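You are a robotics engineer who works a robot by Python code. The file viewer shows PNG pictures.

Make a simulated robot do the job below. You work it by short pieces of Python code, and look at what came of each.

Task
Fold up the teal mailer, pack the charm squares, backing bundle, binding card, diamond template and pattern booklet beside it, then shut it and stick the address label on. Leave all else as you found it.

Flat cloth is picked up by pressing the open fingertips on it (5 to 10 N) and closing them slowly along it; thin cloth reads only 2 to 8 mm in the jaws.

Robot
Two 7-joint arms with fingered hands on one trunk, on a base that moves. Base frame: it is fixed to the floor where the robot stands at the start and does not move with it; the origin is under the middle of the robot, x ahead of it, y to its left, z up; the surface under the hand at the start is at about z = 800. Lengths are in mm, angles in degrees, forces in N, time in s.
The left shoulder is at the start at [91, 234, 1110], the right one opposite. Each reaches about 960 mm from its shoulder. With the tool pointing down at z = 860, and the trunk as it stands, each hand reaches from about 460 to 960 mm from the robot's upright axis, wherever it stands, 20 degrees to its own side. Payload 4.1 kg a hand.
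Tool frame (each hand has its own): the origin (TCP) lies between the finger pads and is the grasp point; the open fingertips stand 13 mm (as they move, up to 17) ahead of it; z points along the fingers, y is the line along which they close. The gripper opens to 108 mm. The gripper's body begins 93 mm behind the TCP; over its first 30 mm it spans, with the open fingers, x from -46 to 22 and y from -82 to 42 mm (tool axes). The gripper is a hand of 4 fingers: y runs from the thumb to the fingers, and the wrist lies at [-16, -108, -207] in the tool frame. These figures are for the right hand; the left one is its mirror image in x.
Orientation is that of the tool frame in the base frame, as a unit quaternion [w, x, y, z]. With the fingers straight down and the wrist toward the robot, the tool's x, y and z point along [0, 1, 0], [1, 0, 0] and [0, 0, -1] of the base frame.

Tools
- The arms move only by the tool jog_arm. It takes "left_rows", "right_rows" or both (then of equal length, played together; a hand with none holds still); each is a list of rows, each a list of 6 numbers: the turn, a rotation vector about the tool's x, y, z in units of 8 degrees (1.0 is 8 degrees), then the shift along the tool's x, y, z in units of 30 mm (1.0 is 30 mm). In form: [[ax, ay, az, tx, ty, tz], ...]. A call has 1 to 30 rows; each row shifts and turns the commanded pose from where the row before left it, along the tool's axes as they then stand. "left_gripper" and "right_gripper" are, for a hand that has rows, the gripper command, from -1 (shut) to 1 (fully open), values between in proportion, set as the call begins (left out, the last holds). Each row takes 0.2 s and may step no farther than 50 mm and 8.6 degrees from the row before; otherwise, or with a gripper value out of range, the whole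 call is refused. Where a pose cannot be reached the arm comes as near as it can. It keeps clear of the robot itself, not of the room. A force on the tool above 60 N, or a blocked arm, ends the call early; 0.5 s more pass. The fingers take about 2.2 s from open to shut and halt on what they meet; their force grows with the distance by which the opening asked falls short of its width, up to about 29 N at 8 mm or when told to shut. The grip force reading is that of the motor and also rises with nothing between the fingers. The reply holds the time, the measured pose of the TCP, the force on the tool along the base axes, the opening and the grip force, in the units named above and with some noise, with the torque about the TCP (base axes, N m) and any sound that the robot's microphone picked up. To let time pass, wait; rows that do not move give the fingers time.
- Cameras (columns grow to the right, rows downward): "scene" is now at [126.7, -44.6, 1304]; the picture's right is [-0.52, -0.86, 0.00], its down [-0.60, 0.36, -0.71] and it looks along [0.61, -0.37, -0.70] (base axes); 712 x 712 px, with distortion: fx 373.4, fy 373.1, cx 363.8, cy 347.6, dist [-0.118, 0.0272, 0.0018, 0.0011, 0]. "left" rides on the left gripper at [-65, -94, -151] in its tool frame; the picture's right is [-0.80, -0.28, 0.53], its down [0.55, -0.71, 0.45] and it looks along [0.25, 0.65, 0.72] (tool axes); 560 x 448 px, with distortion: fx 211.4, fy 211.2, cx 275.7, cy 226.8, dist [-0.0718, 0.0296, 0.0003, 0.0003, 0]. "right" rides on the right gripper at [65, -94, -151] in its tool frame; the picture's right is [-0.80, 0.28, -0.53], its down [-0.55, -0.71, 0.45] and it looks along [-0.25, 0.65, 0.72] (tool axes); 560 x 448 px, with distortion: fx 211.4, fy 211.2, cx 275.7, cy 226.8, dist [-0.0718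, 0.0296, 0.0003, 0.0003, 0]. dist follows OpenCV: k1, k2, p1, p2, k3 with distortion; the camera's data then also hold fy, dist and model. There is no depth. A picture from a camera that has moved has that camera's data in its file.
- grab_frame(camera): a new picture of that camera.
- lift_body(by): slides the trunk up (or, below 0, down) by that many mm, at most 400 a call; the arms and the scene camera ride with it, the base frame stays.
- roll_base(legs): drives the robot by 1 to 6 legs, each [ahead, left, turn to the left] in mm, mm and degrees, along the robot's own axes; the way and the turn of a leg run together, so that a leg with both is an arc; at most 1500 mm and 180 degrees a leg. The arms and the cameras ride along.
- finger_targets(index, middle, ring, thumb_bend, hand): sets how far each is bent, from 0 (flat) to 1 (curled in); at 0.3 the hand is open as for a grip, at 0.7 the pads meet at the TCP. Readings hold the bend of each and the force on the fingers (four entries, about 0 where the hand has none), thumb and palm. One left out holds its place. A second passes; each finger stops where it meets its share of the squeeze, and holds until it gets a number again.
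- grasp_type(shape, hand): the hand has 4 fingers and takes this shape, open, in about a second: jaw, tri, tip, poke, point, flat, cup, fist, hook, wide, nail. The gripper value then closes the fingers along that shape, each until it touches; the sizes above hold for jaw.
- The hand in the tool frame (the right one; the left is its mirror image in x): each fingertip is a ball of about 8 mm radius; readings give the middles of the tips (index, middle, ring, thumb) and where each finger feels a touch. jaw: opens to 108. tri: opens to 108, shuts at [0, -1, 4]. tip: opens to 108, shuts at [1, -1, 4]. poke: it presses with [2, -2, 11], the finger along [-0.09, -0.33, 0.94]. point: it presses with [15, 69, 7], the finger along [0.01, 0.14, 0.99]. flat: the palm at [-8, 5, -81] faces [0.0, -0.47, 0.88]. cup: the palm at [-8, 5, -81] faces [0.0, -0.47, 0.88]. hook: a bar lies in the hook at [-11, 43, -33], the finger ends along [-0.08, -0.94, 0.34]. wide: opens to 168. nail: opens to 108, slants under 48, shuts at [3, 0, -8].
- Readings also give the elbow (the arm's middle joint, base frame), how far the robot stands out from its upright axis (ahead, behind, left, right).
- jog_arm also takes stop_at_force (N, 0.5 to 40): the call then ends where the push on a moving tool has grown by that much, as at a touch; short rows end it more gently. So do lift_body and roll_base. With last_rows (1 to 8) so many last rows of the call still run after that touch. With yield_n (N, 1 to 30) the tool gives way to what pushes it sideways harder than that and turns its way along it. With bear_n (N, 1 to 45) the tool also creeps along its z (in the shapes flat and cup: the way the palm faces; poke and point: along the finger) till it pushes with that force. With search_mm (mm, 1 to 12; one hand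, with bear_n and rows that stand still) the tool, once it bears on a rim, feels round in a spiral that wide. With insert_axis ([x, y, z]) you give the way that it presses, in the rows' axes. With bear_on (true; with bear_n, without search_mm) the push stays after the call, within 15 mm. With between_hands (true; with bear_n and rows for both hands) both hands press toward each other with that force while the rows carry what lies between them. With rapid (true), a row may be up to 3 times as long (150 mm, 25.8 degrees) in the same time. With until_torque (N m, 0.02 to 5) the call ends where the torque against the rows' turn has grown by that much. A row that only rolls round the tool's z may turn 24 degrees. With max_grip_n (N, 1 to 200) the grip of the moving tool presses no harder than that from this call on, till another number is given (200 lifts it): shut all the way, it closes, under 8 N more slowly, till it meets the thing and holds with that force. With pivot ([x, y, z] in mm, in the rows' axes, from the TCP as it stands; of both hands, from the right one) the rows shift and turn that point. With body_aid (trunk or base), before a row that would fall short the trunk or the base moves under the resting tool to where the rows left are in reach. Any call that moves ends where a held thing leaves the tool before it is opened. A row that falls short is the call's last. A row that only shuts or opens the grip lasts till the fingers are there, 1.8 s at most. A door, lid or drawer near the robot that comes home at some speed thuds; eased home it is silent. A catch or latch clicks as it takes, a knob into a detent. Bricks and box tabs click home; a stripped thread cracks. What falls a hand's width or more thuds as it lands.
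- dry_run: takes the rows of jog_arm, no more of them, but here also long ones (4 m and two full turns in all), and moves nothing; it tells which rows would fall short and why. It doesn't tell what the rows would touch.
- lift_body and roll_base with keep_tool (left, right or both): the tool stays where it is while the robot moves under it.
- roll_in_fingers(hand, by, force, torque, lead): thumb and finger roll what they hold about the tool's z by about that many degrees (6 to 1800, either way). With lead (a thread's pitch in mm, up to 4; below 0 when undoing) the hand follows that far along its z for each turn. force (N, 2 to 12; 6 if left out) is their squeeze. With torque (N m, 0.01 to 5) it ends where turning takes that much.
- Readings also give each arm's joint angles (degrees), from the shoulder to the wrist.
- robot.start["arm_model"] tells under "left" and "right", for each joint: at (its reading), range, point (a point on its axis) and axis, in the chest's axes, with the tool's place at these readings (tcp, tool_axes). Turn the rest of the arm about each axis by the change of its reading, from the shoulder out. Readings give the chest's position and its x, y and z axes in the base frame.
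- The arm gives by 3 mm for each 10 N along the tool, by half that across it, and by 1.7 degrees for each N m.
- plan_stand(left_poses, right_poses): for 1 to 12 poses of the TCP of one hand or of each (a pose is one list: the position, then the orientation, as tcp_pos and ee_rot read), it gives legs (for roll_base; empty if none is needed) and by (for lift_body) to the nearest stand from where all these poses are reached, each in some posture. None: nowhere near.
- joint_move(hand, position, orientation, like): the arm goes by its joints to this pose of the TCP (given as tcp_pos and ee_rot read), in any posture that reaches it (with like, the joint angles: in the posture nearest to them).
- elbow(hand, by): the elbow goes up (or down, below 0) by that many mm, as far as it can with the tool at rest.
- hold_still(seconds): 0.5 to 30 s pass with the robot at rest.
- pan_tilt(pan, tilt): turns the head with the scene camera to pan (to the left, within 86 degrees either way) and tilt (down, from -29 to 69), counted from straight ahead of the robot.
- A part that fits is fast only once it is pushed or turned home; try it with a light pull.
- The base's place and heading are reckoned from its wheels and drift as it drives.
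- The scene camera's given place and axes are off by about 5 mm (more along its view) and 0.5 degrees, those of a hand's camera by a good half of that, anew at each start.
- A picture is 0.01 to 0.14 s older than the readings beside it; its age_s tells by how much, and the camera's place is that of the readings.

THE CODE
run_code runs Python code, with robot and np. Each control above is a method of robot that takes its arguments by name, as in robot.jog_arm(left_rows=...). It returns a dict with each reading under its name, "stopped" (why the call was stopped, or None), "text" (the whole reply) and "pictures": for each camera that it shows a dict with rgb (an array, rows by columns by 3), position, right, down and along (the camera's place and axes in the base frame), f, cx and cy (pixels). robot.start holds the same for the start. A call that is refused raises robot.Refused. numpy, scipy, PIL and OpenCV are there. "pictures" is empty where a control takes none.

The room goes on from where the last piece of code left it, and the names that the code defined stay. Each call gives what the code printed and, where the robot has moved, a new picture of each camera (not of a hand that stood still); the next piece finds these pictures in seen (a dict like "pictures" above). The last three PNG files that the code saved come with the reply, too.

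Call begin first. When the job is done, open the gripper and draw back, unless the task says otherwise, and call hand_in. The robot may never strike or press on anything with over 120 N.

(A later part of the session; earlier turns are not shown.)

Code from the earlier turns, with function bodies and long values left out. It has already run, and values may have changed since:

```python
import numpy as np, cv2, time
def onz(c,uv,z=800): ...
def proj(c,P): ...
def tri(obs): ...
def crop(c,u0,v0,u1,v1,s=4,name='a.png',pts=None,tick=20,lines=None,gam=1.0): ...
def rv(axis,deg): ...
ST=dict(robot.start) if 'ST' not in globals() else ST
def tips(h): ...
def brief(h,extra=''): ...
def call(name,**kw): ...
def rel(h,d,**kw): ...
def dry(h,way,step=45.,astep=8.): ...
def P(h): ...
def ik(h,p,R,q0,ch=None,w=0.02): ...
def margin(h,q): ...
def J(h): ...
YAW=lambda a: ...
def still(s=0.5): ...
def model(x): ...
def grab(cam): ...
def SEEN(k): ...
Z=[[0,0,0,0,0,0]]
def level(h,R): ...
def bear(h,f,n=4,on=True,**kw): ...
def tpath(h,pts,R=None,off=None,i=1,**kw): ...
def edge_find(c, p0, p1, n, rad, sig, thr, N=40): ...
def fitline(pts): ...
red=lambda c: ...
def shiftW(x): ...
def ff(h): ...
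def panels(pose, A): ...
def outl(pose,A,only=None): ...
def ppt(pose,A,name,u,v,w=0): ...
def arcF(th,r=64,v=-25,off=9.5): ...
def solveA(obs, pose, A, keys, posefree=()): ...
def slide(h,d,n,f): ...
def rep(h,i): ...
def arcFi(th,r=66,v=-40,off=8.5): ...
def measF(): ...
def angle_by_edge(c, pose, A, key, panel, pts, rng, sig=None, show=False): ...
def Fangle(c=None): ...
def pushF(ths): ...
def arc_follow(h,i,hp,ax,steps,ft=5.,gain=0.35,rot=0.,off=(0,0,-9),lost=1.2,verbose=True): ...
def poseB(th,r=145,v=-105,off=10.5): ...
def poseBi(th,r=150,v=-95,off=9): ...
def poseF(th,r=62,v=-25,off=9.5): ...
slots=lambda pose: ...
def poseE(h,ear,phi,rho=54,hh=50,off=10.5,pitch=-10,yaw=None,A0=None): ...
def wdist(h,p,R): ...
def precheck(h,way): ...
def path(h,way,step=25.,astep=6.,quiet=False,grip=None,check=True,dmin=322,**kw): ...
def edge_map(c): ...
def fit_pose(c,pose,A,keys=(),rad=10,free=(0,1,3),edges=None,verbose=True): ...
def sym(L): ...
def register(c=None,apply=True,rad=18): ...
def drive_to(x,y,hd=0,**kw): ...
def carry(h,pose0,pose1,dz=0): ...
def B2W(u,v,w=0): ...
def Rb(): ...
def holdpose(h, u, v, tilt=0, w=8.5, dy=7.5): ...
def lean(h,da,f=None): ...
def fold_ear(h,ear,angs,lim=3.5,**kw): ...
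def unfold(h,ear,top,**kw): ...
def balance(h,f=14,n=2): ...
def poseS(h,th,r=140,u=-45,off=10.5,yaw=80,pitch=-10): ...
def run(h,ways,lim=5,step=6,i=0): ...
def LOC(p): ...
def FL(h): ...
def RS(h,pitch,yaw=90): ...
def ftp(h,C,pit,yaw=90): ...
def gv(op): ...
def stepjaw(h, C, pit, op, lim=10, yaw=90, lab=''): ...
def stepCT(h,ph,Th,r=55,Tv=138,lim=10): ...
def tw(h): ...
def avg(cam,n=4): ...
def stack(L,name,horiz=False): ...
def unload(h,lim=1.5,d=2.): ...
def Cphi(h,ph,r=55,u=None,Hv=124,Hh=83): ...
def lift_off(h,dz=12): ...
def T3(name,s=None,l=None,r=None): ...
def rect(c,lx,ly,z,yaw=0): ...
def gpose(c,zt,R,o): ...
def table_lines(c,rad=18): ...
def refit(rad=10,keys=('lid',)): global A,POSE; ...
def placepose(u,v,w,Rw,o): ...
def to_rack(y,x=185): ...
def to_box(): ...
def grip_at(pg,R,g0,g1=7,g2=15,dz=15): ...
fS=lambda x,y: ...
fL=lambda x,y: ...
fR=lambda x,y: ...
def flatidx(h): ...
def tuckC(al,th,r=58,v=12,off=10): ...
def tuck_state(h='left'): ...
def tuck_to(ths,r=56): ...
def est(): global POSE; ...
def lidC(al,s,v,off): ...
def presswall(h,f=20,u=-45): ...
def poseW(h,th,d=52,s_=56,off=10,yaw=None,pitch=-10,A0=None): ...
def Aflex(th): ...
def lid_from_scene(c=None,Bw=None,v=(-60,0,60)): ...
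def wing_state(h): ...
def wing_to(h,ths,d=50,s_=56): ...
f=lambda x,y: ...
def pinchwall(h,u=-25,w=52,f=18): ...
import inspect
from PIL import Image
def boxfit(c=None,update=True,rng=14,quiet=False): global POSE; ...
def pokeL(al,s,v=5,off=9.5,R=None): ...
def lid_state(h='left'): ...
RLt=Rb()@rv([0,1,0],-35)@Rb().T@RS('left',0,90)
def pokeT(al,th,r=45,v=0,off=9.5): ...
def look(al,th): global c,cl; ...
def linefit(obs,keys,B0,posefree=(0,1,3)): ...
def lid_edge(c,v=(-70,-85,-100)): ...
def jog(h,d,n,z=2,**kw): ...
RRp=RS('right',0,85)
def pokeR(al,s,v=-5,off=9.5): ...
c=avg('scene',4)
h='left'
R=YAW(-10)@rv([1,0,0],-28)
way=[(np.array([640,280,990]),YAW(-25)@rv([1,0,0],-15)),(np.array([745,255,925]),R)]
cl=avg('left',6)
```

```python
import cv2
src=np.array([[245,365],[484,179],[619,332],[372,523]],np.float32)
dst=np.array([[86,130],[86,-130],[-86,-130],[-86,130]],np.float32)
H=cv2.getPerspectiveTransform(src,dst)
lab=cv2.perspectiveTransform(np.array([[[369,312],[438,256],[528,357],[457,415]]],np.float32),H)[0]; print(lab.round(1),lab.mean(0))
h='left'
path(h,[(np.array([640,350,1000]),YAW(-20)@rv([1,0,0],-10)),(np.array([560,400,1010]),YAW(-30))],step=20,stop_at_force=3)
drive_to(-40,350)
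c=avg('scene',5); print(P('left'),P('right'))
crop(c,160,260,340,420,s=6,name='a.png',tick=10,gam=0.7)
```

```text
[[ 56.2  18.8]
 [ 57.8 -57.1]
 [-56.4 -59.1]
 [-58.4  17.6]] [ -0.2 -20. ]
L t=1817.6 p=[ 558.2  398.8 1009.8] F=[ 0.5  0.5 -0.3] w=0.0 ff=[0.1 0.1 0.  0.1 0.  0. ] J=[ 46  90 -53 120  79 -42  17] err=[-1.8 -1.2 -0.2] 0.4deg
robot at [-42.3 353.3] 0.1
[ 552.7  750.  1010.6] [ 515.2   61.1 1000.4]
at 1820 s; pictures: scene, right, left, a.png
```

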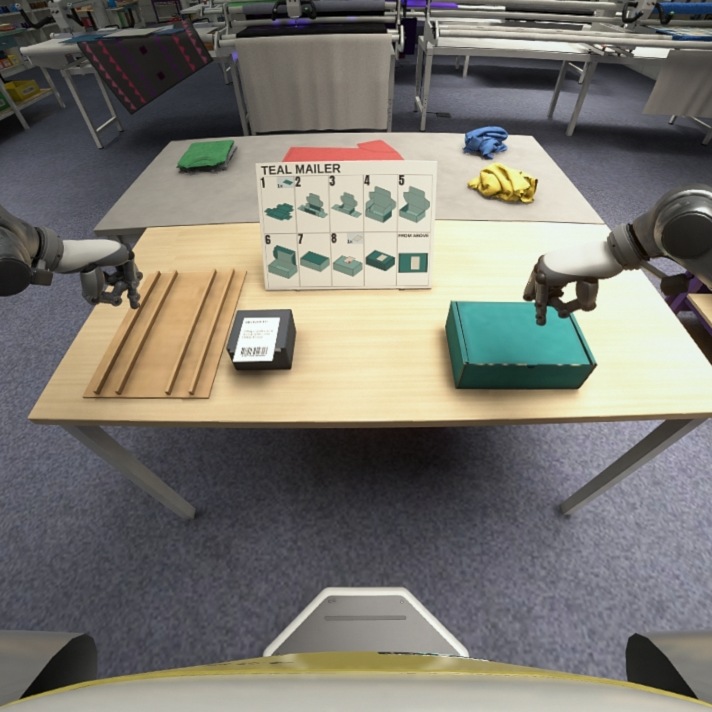

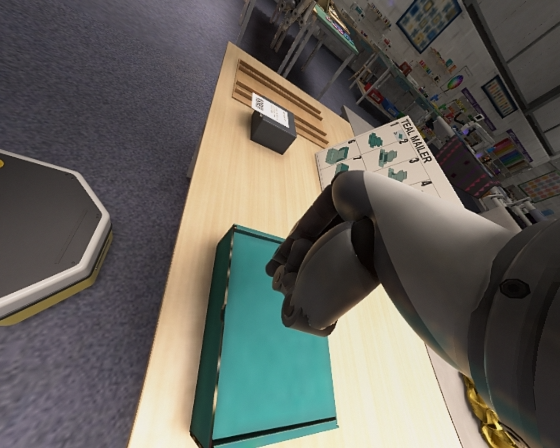

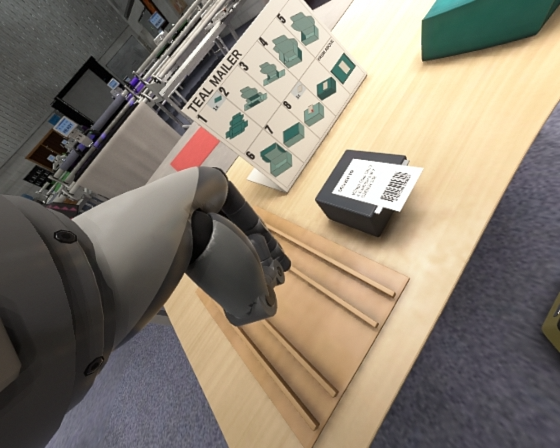

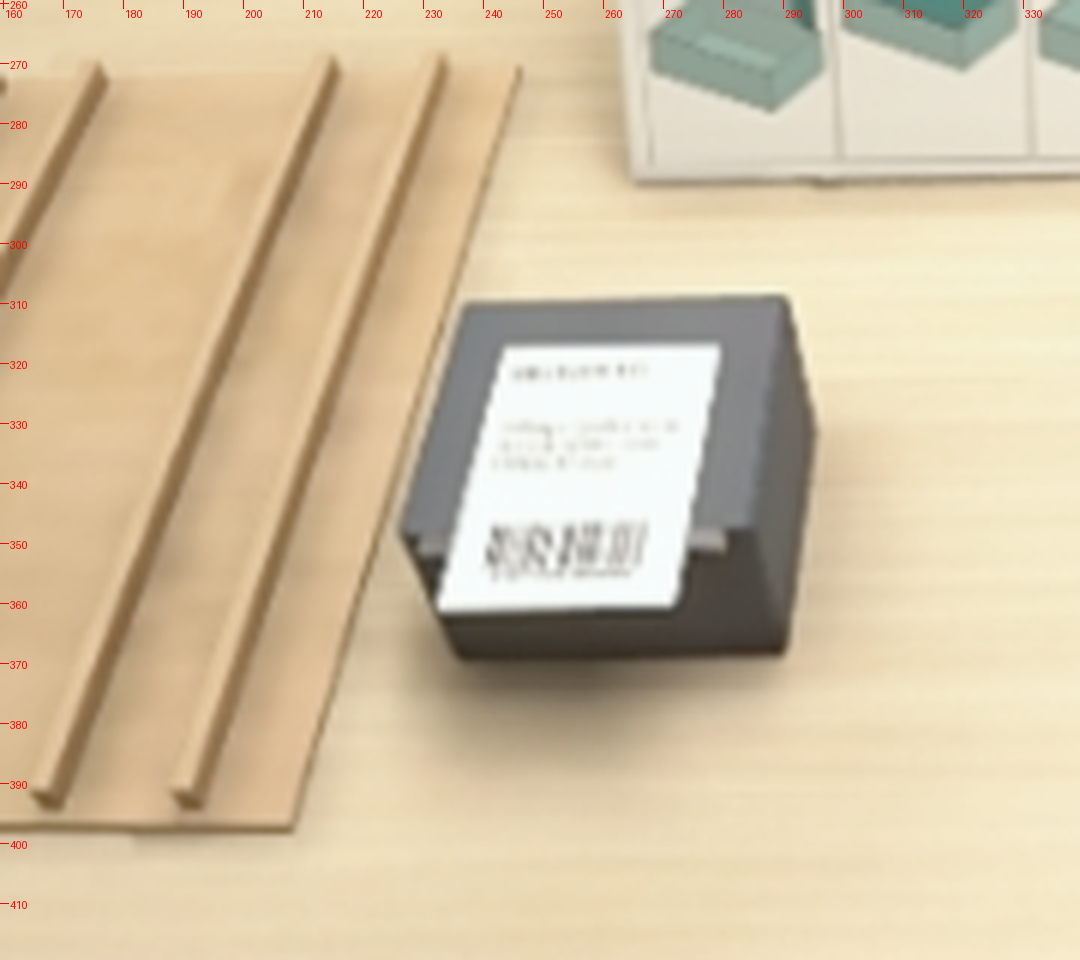

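```python
cl=avg('left',5)
crop(cl,305,135,435,245,s=8,name='a.png',tick=10,gam=0.7)
cr=avg('right',5)
crop(cr,235,80,315,165,s=10,name='b.png',tick=10,gam=0.7)
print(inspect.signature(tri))
```

```text
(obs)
at 1820 s; pictures: a.png, b.png
```

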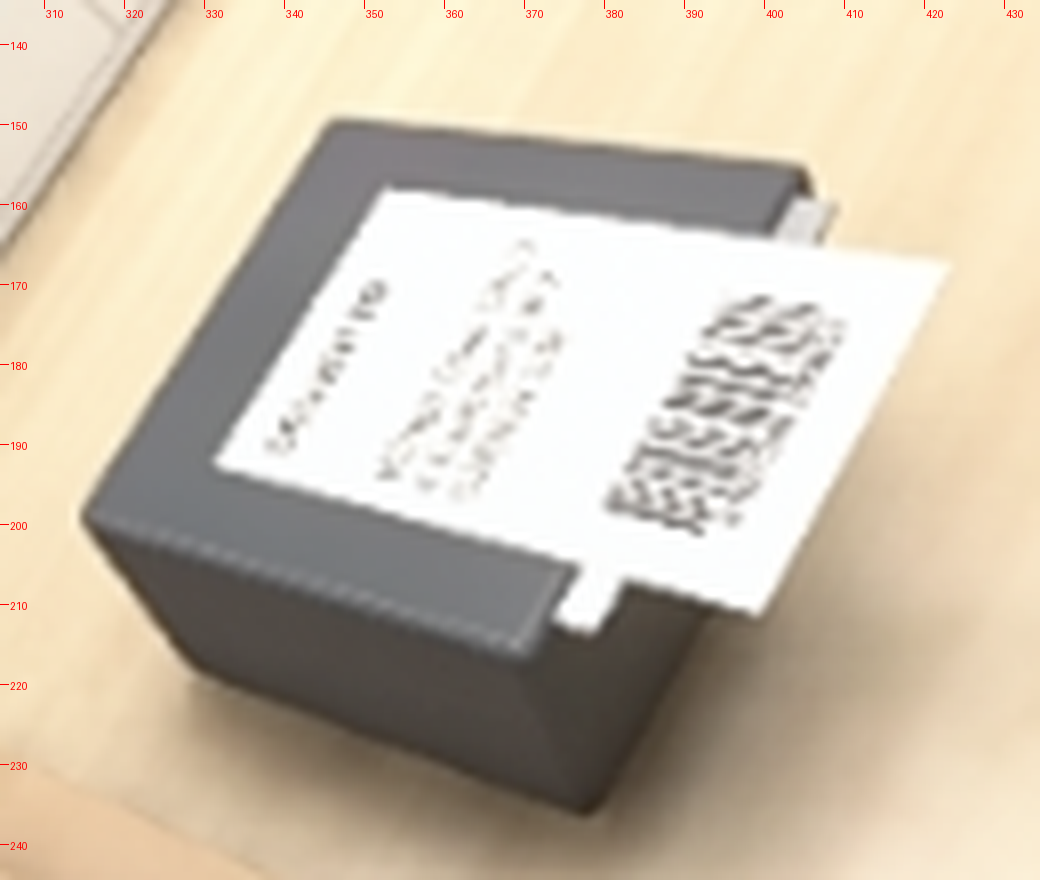

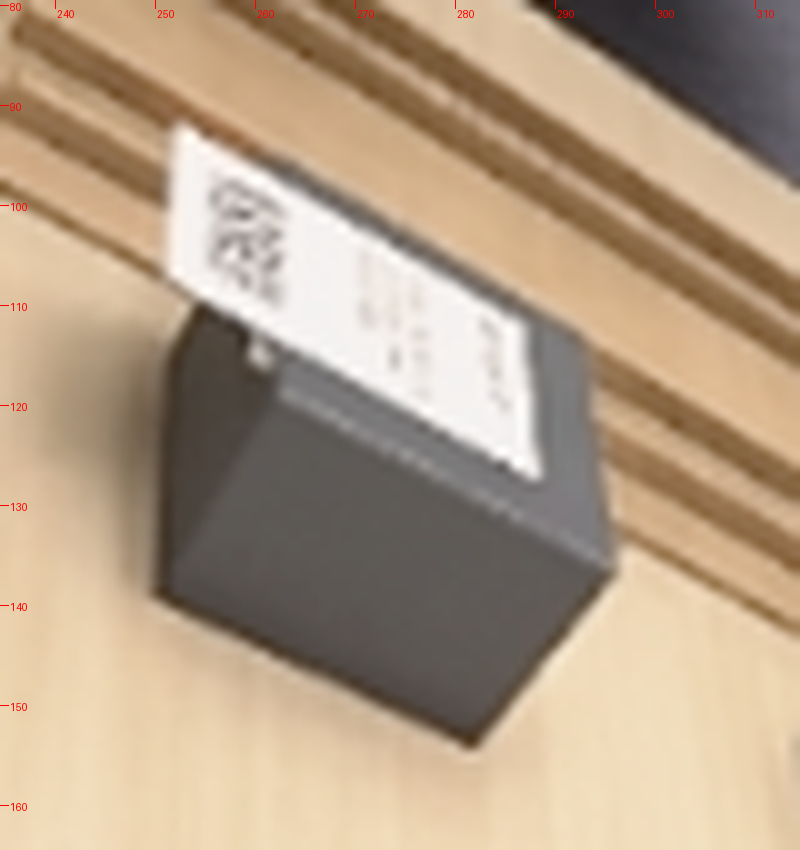

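```python
pts={'FL':[(c,(232,361.5)),(cl,(399.5,211.7)),(cr,(252,91.5))],
'FR':[(c,(272.3,360.5)),(cl,(423.8,167.3)),(cr,(251,106.8))],
'BL':[(c,(243.5,317.2)),(cl,(331,192.4)),(cr,(287,111.8))],
'BR':[(c,(279.6,316.8)),(cl,(352.6,157.7)),(cr,(288.8,127.6))],
'dFR':[(c,(285,347.3)),(cl,(405.2,155)),(cr,(262.3,119.5))],
'dBR':[(c,(290.5,308.7)),(cl,(346,149)),(cr,(296.3,136.5))],
'dFL':[(c,(225.7,348.5)),(cl,(370,216.3))],
'barR':[(c,(280.3,351.3)),(cl,(409,159.8))],
'barL':[(c,(229,352)),(cl,(378,214))],
'baseFR':[(c,(290.7,368.6)),(cr,(249.5,139))],
'baseFL':[(c,(236,369.5)),(cl,(378,236.5))]}
LP={}
for k,o in pts.items():
    r=tri(o); LP[k]=r; print(k,r)
```

```text
FL (array([530.5, 602.3, 874. ]), [0.2, 1.6, 1.4])
FR (array([531.5, 524.6, 874.6]), [0.2, 1.6, 1.7])
BL (array([645.7, 603.6, 875.1]), [0.7, 1.4, 2.0])
BR (array([646.9, 526.7, 874.6]), [0.1, 1.6, 1.5])
dFR (array([566.6, 504.7, 870.7]), [0.7, 1.6, 1.9])
dBR (array([672.3, 507.5, 872.6]), [0.2, 1.4, 1.5])
dFL (array([564.7, 622.6, 872.9]), [1.2, 1.2])
barR (array([557.8, 513. , 871.4]), [1.1, 1.1])
barL (array([556.8, 614.5, 871.5]), [1.0, 1.0])
baseFR (array([563.8, 504.1, 802.1]), [2.0, 2.0])
baseFL (array([566.4, 622.3, 799.9]), [0.3, 0.3])
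at 1820 s; pictures: none, as the robot has not moved
```

```python
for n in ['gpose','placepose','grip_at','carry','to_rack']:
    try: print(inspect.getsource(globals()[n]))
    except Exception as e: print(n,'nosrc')
print(np.round(J('left')), robot.start['arm_model']['left'] if False else [j['range'] for j in robot.start['arm_model']['left']['joints']] if 'joints' in robot.start['arm_model']['left'] else list(robot.start['arm_model']['left'].keys()))
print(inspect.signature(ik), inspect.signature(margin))
```

```text
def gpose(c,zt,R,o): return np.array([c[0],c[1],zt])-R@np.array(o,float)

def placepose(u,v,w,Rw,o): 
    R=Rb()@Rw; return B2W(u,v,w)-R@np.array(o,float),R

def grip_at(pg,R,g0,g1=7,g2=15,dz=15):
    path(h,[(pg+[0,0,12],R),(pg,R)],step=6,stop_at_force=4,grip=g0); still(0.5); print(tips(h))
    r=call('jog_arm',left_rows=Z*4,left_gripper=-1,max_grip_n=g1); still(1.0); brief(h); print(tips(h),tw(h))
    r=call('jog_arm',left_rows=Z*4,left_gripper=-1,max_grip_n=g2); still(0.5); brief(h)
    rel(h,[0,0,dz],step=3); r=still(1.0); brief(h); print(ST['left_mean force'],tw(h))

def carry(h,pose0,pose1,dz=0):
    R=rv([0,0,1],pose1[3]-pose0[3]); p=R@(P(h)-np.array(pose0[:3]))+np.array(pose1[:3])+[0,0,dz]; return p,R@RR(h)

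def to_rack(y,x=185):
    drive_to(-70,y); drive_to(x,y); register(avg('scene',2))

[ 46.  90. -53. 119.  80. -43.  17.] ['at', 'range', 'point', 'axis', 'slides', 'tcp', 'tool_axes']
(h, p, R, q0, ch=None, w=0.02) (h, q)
at 1820 s; pictures: none, as the robot has not moved
```

```python
h='left'
call('grasp_type',shape='tip',hand=h); still(1.0)
call('jog_arm',left_rows=Z*3,left_gripper=-1,max_grip_n=8); still(2.5); print(ST['left_fingertips'],ff(h),ST['left_gripper_width'],tw(h))
call('jog_arm',left_rows=Z*3,left_gripper=gv(24)); still(1.5); print(ST['left_fingertips'],ST['left_gripper_width'])
for yaw in [0,-15,-30]:
  for dn in [15,25,35]:
    R=YAW(yaw)@rv([1,0,0],-(90-dn)); p=np.array([538,564,875.])
    q=ik(h,p,R,J(h)); 
    print(yaw,dn,round(wdist(h,p,R)),np.round(q[0]) if isinstance(q,tuple) else np.round(q), q[1:] if isinstance(q,tuple) else '')
print(robot.start['arm_model']['left']['range'])
```

```text
[[-2.5, 2.9, 4.0], [9.8, -4.0, -53.7], [27.2, -7.1, -63.0], [-1.0, -8.3, 4.0]] [0.1 0.1 0.1 0.  0.1 0.1] 0.3 [[1.6, -5.5, 7.7], None, None, None]
[[0.2, 18.5, 4.0], [9.5, -4.6, -52.0], [27.4, -6.1, -59.5], [1.0, -19.9, 2.8]] 23.9
0 15 497 [-12.  10. -20. 113.  57.  23. -56.] (np.float64(0.0274845670174722),)
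0 25 461 [-15.  -9.  -8. 116.  27.  -1. -38.] (np.float64(0.032517715195671336),)
0 35 428 [ 14.  48. -60. 107. -67. -61. 112.] (np.float64(0.08027092300319799),)
-15 15 506 [ -6.  30. -30. 112.  61.  28. -43.] (np.float64(0.020796707115276595),)
-15 25 470 [  6.  50. -45. 121. 104.  42. -69.] (np.float64(0.037989380745236646),)
-15 35 438 [-11.   8. -12. 119.  19. -15. -12.] (np.float64(0.03051472897103512),)
-30 15 529 [  4.  46. -45. 107.  58.  39. -24.] (np.float64(0.019081400403678835),)
-30 25 495 [ -2.  42. -31. 114.  62.  16. -29.] (np.float64(0.020301853550510385),)
-30 35 464 [ 20.  65. -58. 122. 111.  34. -58.] (np.float64(0.04193036434047908),)
[[-66.0, 170.0], [-23.0, 147.0], [-147.0, 147.0], [2.0, 144.0], [-164.0, 164.0], [-115.0, 115.0], [-172.0, 172.0]]
at 1834 s; pictures: scene, left
```

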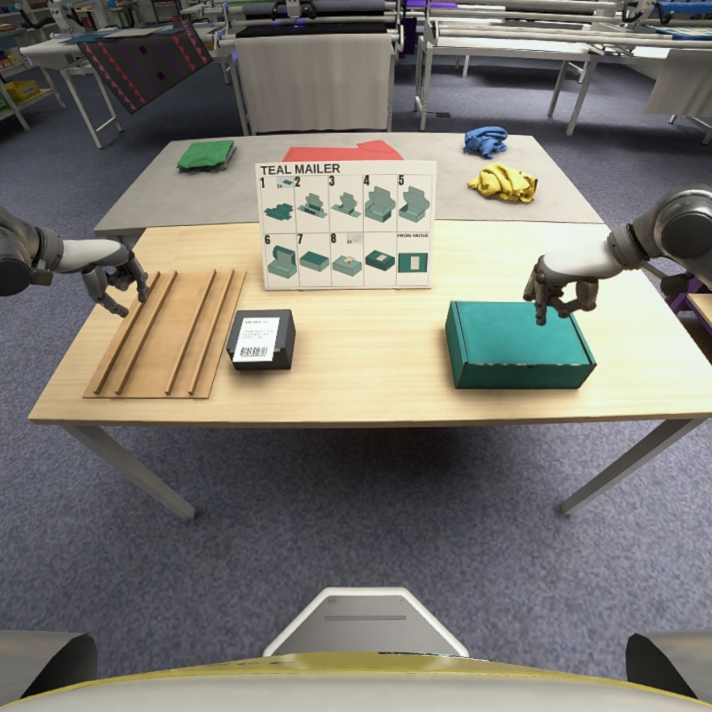

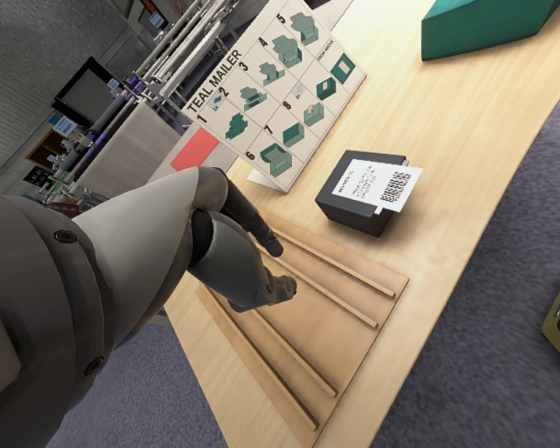

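```python
h='left'
def RLab(dn,yaw=-25,hd=0): return rv([0,0,1],hd)@rv([0,1,0],dn)@YAW(yaw)@rv([1,0,0],-90)
PO=np.array([-1.7,-2.0,4.0])
Rg=RLab(18,hd=0.6); print(Rg.round(2))
tg=np.array([542.5,563.6,874.5])
pg=tg-Rg@PO
way=[(np.array([540,680,980]),YAW(-28)@rv([1,0,0],-35)),(pg+[-55,10,40],Rg),(pg+[-55,0,0],Rg)]
print(dry(h,way+[(pg,Rg)])['text'][:40])
path(h,way,step=20,stop_at_force=3)
print(tips(h))
c=avg('scene',4); cl=avg('left',4)
crop(cl,180,150,460,380,s=4,name='a.png',tick=20,gam=0.7,pts=[LP['FL'][0],LP['FR'][0],tg])
```

```text
[[ 0.4  0.3  0.9]
 [ 0.9  0.  -0.4]
 [-0.1  0.9 -0.3]]
every row is in reach
left fingertips at the last pose, as now bent (base frame): [[449.0, -1.0, 893.0], [407.0, 42.0, 885.0], [411.0, 62.0, 883.0], [437.0, 3.0, 856.0]]
every row is in reach
left fingertips at
L t=1844.9 p=[484.9 567.7 877.4] F=[-0.6  0.6  0.9] w=23.9 ff=[0.  0.1 0.  0.  0.  0.1] J=[-17  14 -16 105  -5  26  24] err=[-0.4  0.9  0.1] 0.3deg
[[494.1 566.3 893.9]
 [442.  597.6 886.4]
 [441.9 617.  884.7]
 [481.6 567.4 857.6]]
at 1845 s; pictures: scene, left, a.png
```

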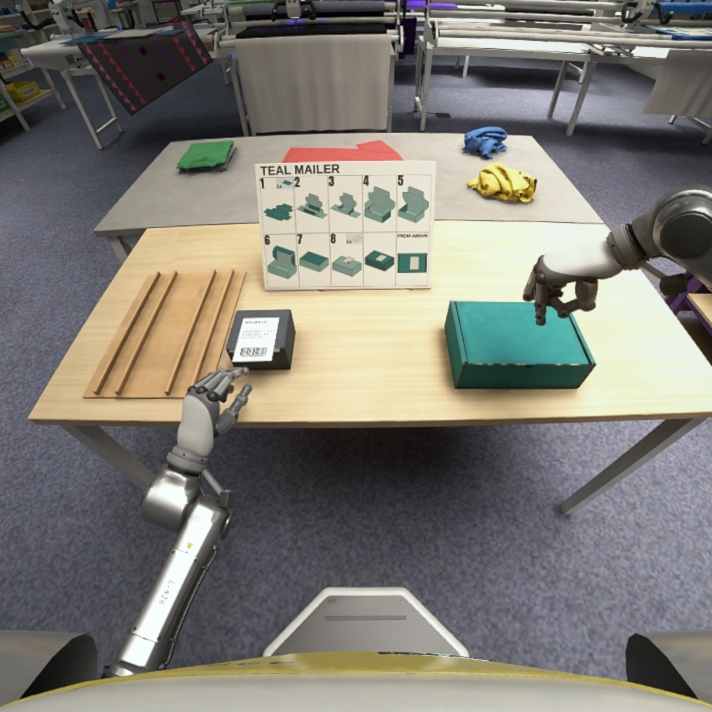

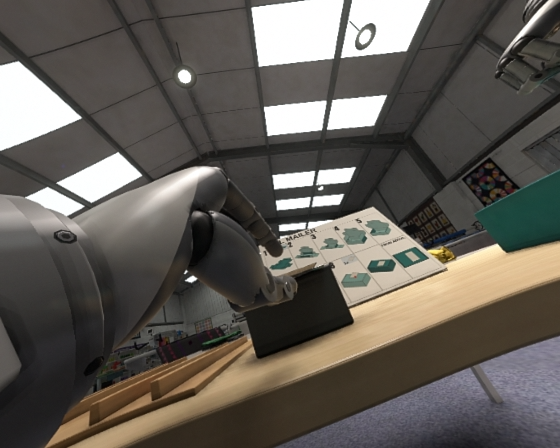

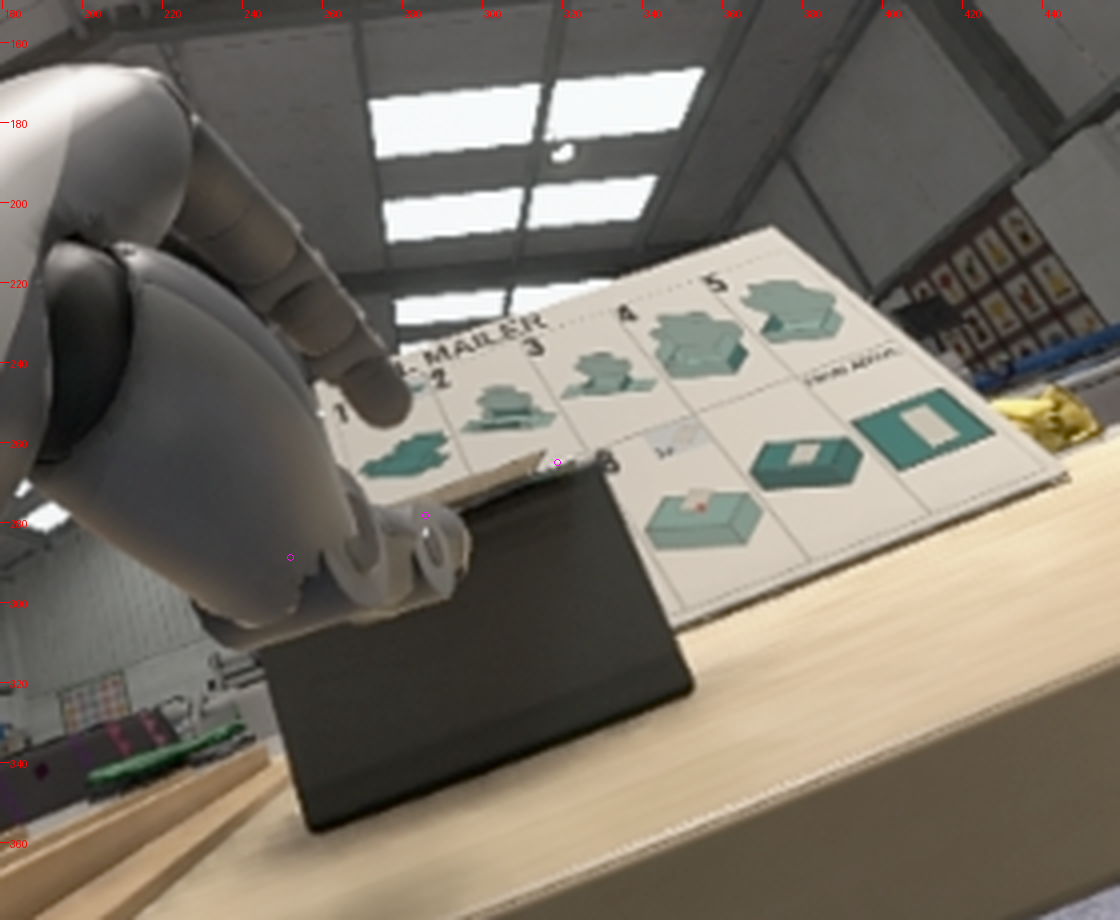

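```python
print(proj(cl,np.array([[564.5,504.3,800],[565.5,622.3,800],[566,504.7,871.5],LP['FR'][0]])))
def onx(cam,px,x):
    a=onz(cam,px,cam['position'][2]+100) ; p0=np.array(cam['position']); d=a-p0; return p0+d*(x-p0[0])/d[0]
def ray(cam,px):
    k=np.array([[211.4,0,275.7],[0,211.2,226.8],[0,0,1]]); u=cv2.undistortPoints(np.array([[px]],float),k,np.array([-0.0718,0.0296,0.0003,0.0003,0]))[0,0]
    return np.array(cam['right'])*u[0]+np.array(cam['down'])*u[1]+np.array(cam['along'])
def onx(cam,px,x):
    d=ray(cam,px); p0=np.array(cam['position']); return p0+d*(x-p0[0])/d[0]
print(cl['position'])
print('baseFR',onx(cl,(352.6,321.5),564.5),'baseFL',onx(cl,(257,357.2),565.5),'top',onx(cl,(329,263),566),'label',onx(cl,(315.3,261.8),531.5),onx(cl,(286,274),531.3))
print('idx',proj(cl,tips('left')[[0,3]]))
```

```text
[[356.6 325.5]
 [259.  362. ]
 [330.9 267.8]
 [318.8 265. ]]
[296.7 571.7 838.3]
baseFR [564.5 506.8 805.4] baseFL [565.5 623.  805.3] top [566.  504.4 878. ] label [531.5 526.8 879.3] [531.3 562.2 877.3]
idx [[275.6 252.6]
 [287.  288. ]]
at 1845 s; pictures: none, as the robot has not moved
```

```python
h='left'
path(h,[(pg,Rg)],step=6,stop_at_force=2.5)
print(tips(h),ff(h))
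c=avg('scene',4); cl=avg('left',4)
crop(cl,220,200,380,330,s=6,name='a.png',tick=20,gam=0.7)
crop(c,200,295,320,400,s=7,name='b.png',tick=10,gam=0.8)
```

```text
L t=1847.6 p=[539.8 566.  876.8] F=[-0.   0.4 -0.5] w=23.9 ff=[0. 0. 0. 0. 0. 0.] J=[ -9  14 -15  99  -3  25  24] err=[-0.5 -0.8 -0.5] 0.2deg
[[549.  564.6 893.3]
 [497.1 596.2 885.7]
 [497.3 615.6 884.1]
 [536.5 565.7 857. ]] [0. 0. 0. 0. 0. 0.]
at 1848 s; pictures: scene, left, a.png, b.png
```

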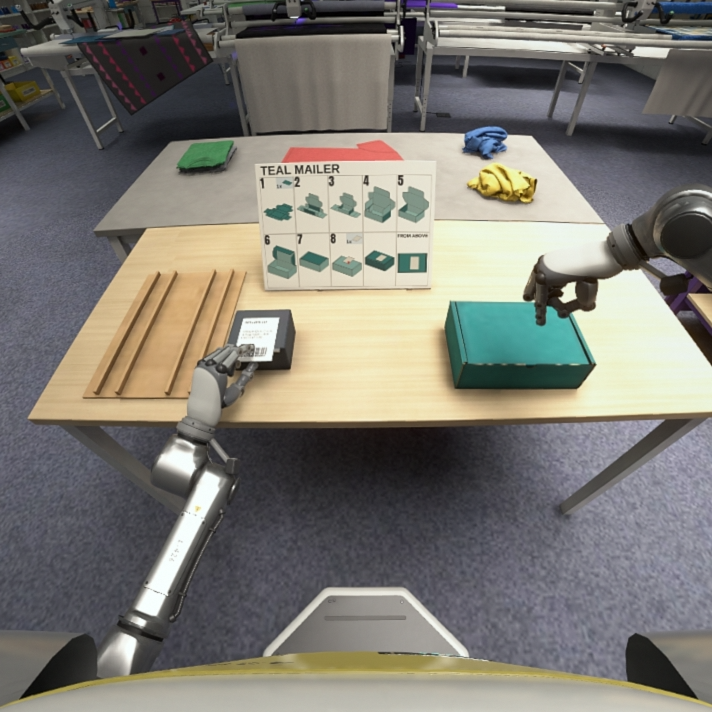

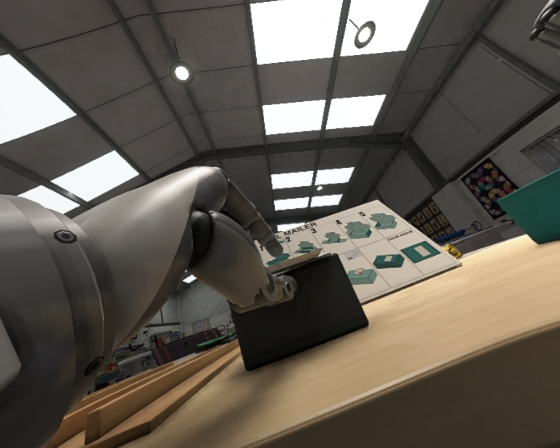

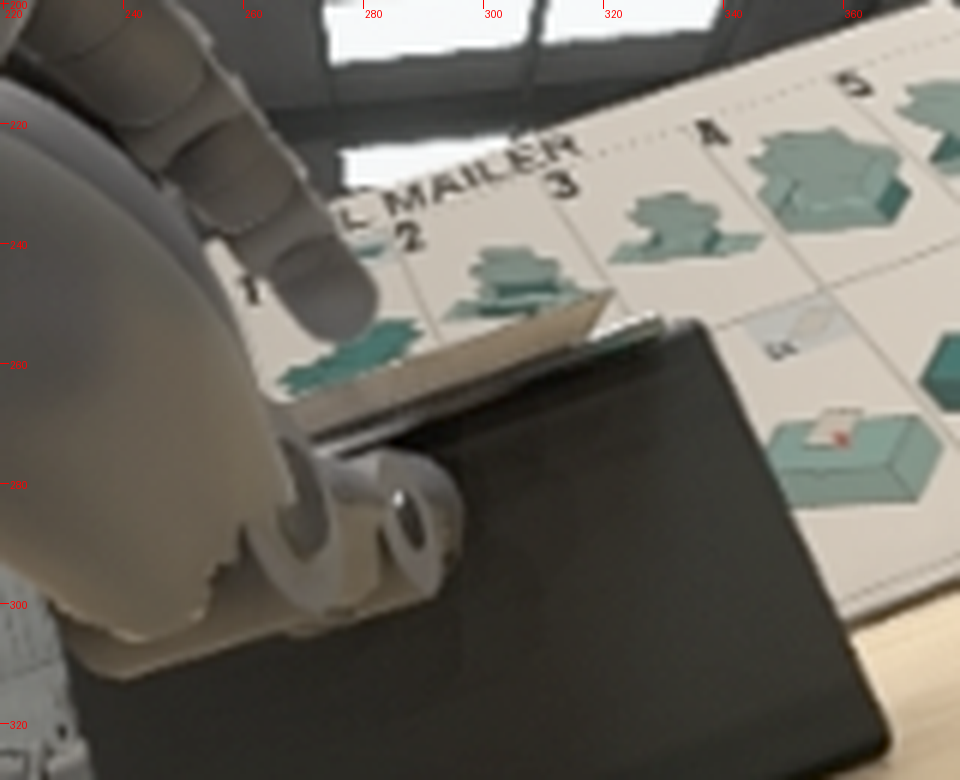

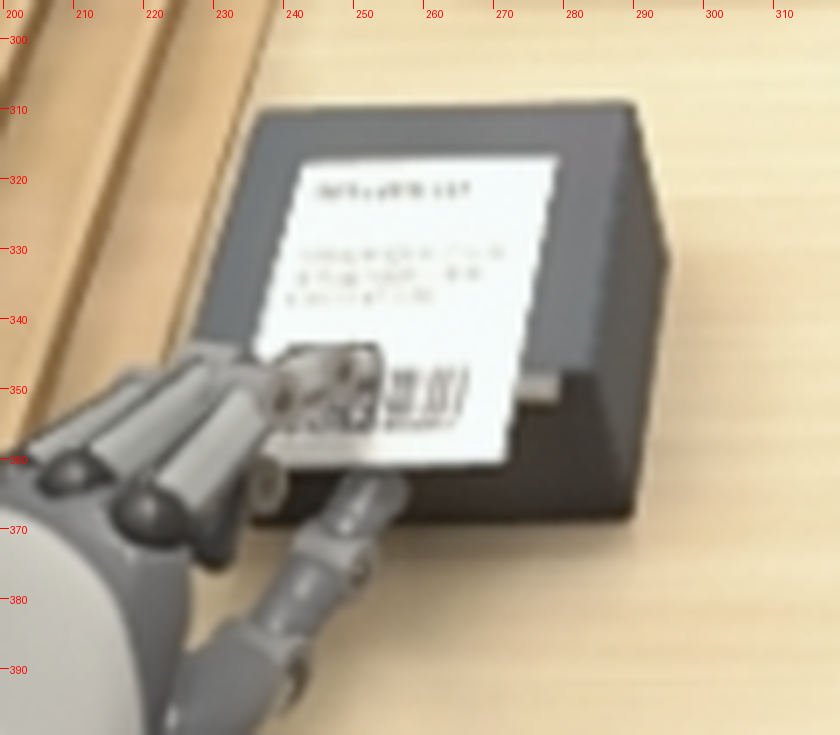

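```python
jog(h,[2.5,0,0],2,z=1)
call('jog_arm',left_rows=Z*4,left_gripper=-1,max_grip_n=7); still(1.5); brief(h); print(tips(h),tw(h),ST['left_mean force'])
c=avg('scene',4); cl=avg('left',4)
crop(cl,220,200,380,330,s=6,name='a.png',tick=20,gam=0.7)
crop(c,200,295,320,400,s=7,name='b.png',tick=10,gam=0.8)
```

```text
L t=1851.9 p=[541.7 567.1 876.9] F=[0.4 0.1 1.5] w=0.0 ff=[6.5 0.  0.  0.1 5.6 0. ] J=[ -9  14 -15  99  -3  25  24] 
[[546.2 563.5 882.4]
 [490.6 601.9 888.6]
 [488.9 621.2 888.4]
 [541.2 565.  869.2]] [[-1.2, 0.4, 5.7], None, None, [-2.7, -1.0, 0.7]] [1.1, 0.03, 0.8]
at 1852 s; pictures: scene, left, a.png, b.png
```

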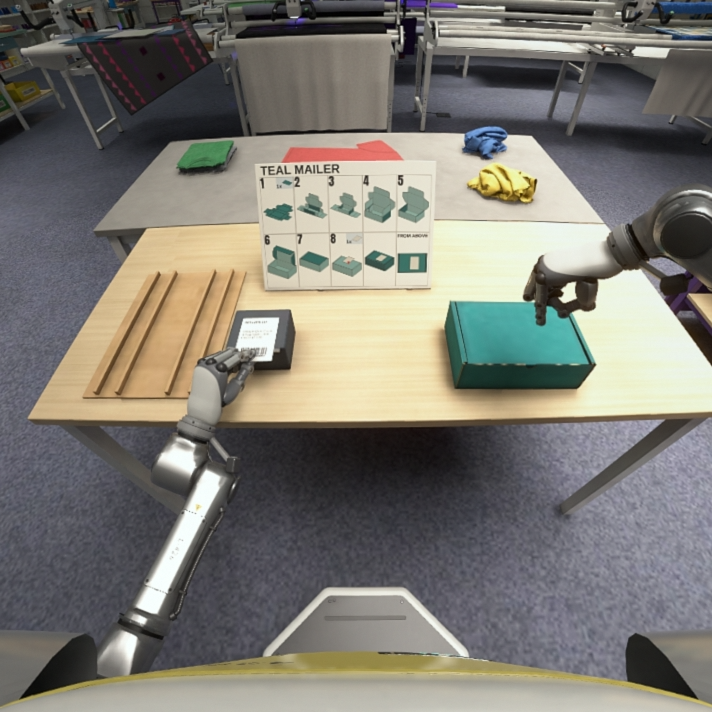

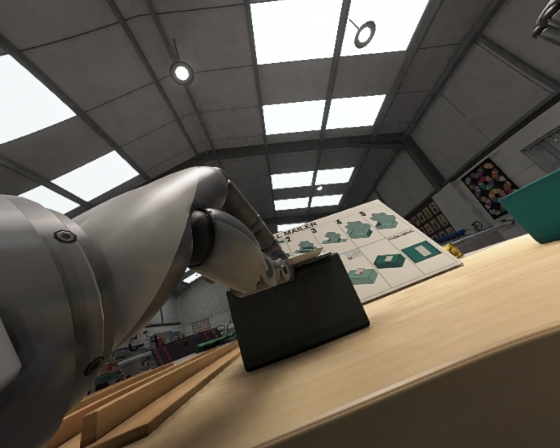

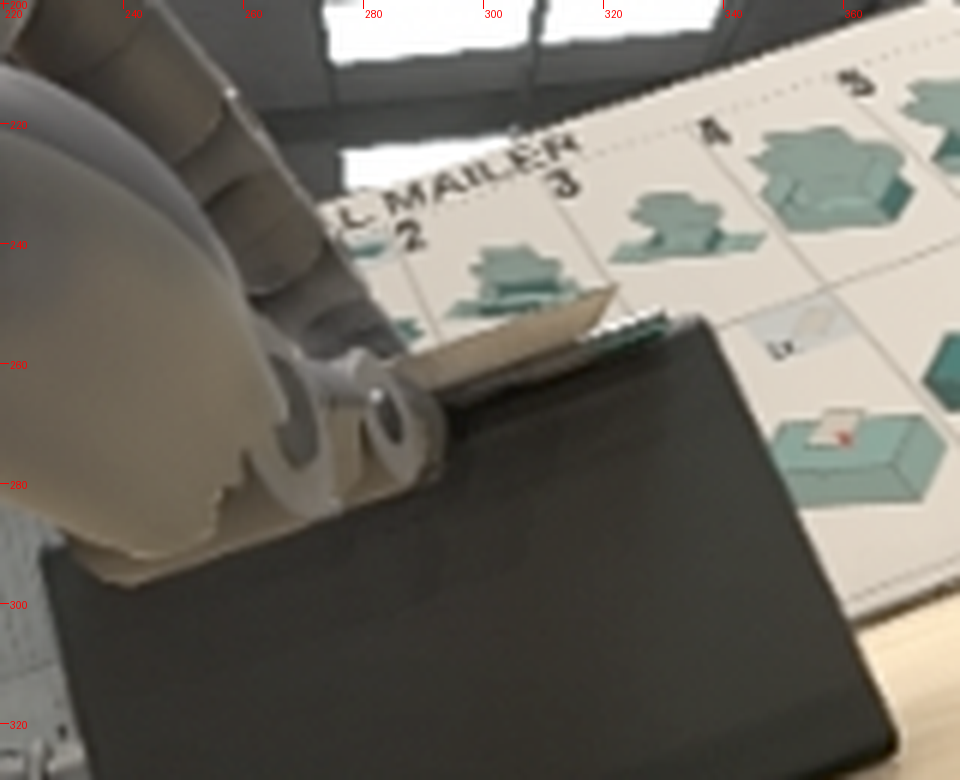

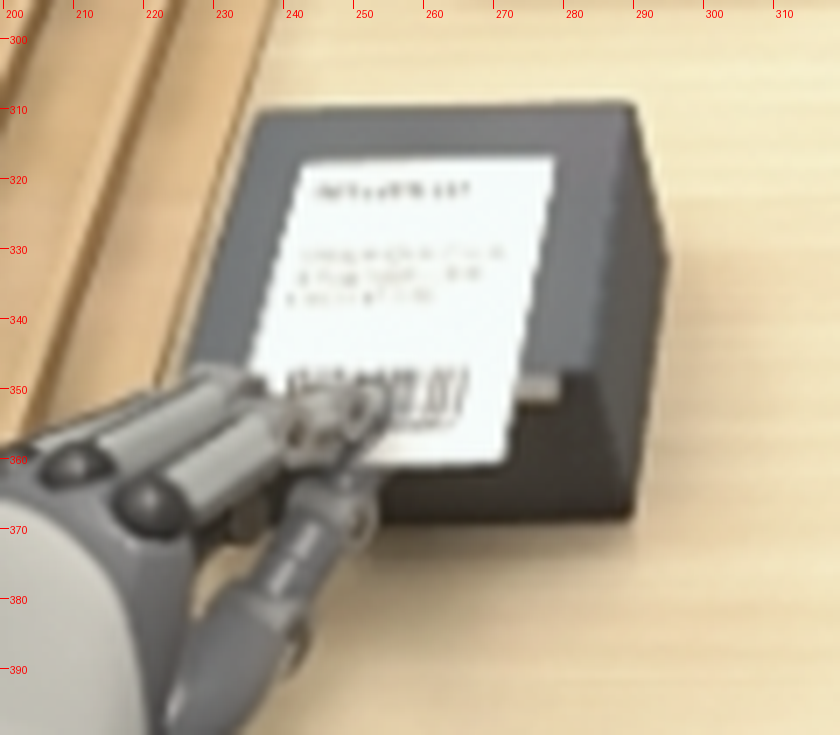

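```python
call('jog_arm',left_rows=Z*3,left_gripper=-1,max_grip_n=10); brief(h)
for k in range(4):
    r=jog(h,[0,0,3],3,z=3); print(P(h),ST.get('left_mean force'),ff(h),tips(h)[[0,3]].tolist())
    if r['stopped'] or np.linalg.norm(ST['left_mean force'])>5: break
c=avg('scene',4); cl=avg('left',4)
crop(cl,220,200,380,330,s=6,name='a.png',tick=20,gam=0.7)
crop(c,200,295,320,400,s=7,name='b.png',tick=10,gam=0.8)
cr=avg('right',4); crop(cr,235,80,315,165,s=9,name='c.png',tick=10,gam=0.7)
```

```text
L t=1852.6 p=[541.8 567.2 876.9] F=[ 0.8 -0.5  1. ] w=0.0 ff=[9.2 0.  0.  0.  8.3 0.1] J=[ -9  14 -15  99  -3  25  24] 
[541.6 566.5 878.4] [-0.08, 0.03, 0.53] [8.9 0.  0.1 0.1 8.5 0. ] [[545.4639503935894, 562.781048955941, 882.0810008183091], [541.0232783204577, 564.304284608403, 870.6924019279285]]
[542.1 567.8 880.9] [0.03, -0.22, 0.29] [8.8 0.  0.  0.  8.6 0. ] [[546.037576562693, 564.0814154497109, 884.5810008183091], [541.5969044895613, 565.604651102173, 873.1924019279285]]
[541.8 565.2 885.7] [0.3, 0.25, 0.33] [8.9 0.  0.1 0.  8.6 0. ] [[545.7146814363413, 561.5015436045646, 889.3810008183092], [541.2740093632096, 563.0247792570267, 877.9924019279285]]
[542.6 567.9 888.2] [0.72, -0.03, 0.13] [8.7 0.  0.  0.  8.4 0.1] [[546.5194247546087, 564.2149157116859, 891.8810008183092], [542.0787526814771, 565.7381513641479, 880.4924019279285]]
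at 1858 s; pictures: scene, left, a.png, b.png, c.png
```

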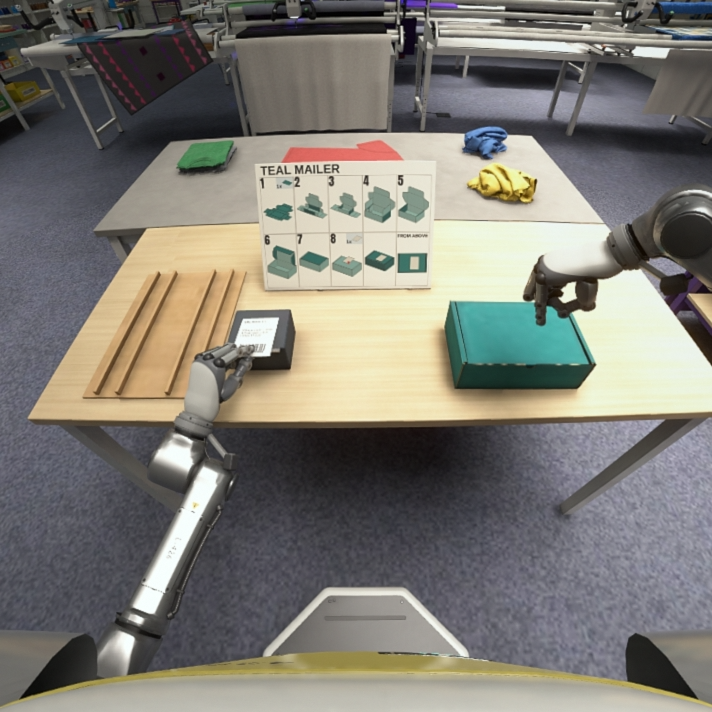

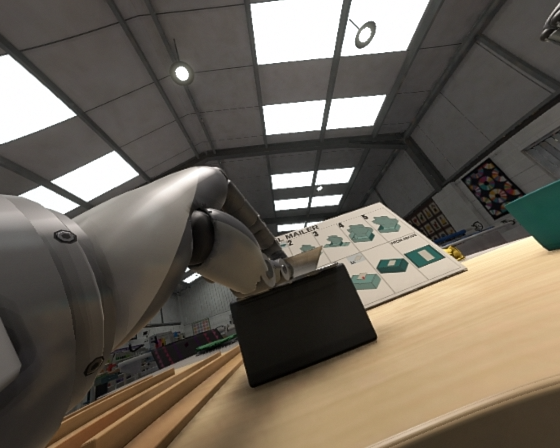

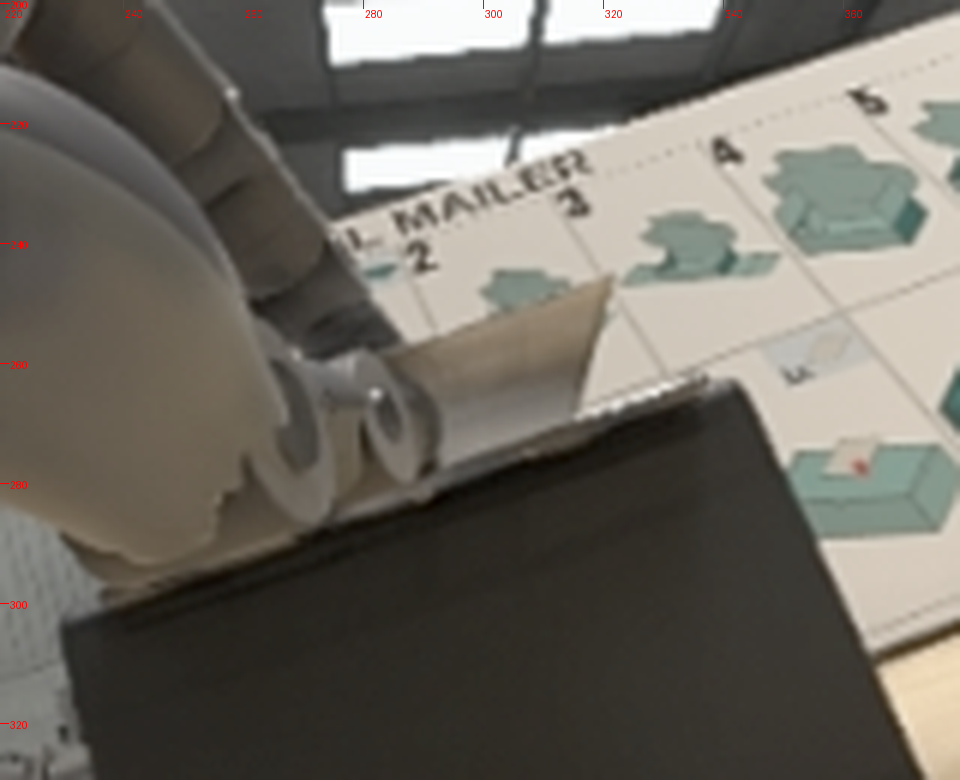

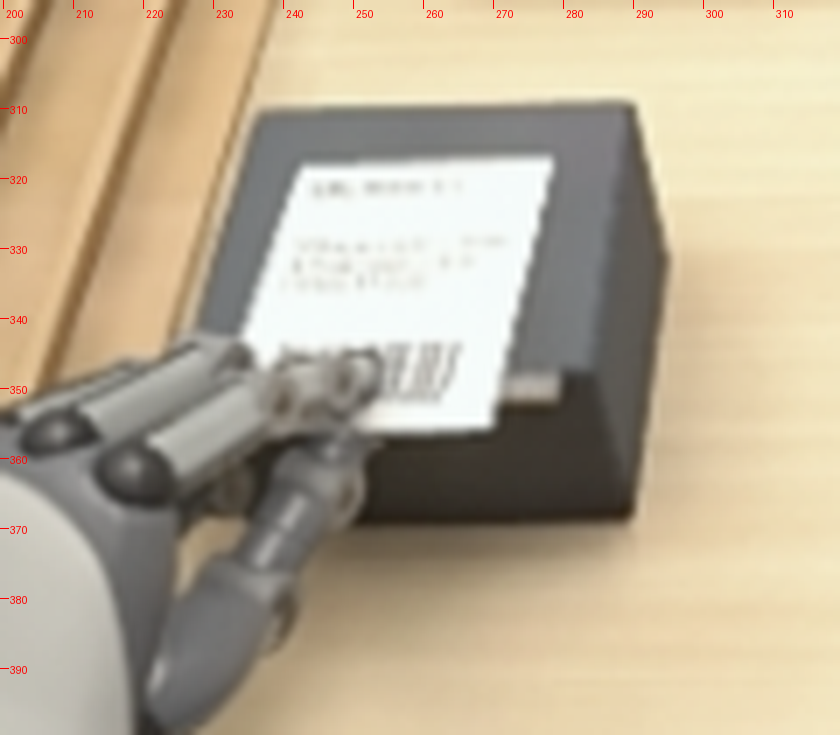

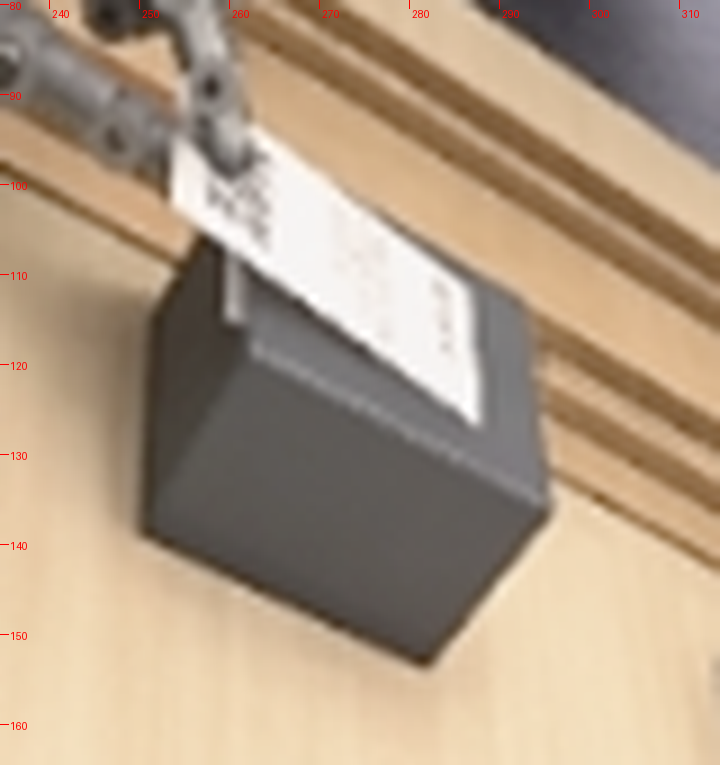

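```python
for k in range(6):
    r=jog(h,[0,0,10],5,z=3); print(P(h),ST.get('left_mean force'),ff(h))
    if r['stopped'] or np.linalg.norm(ST['left_mean force'])>3: break
c=avg('scene',4); cl=avg('left',4)
crop(cl,220,200,400,380,s=5,name='a.png',tick=20,gam=0.7)
crop(c,180,275,320,400,s=7,name='b.png',tick=10,gam=0.8)
cr=avg('right',4); crop(cr,235,60,325,165,s=8,name='c.png',tick=10,gam=0.7)
```

```text
[542.3 567.3 899. ] [0.15, -0.07, 0.11] [8.4 0.  0.1 0.  8.2 0.1]
[542.2 566.7 908.1] [-0.19, -0.19, -0.41] [8.3 0.  0.  0.1 8.2 0. ]
[541.6 567.8 918.8] [-0.22, -0.32, -0.17] [8.1 0.1 0.  0.  8.  0. ]
[541.4 566.4 929.4] [0.05, 0.04, -0.03] [8.3 0.  0.  0.  8.4 0.1]
[541.1 566.8 937.9] [-0.14, 0.39, -0.14] [8.5 0.  0.  0.1 8.5 0. ]
[540.8 566.2 949.2] [0.48, -0.19, -0.05] [8.5 0.  0.  0.  8.4 0. ]
at 1869 s; pictures: scene, left, a.png, b.png, c.png
```

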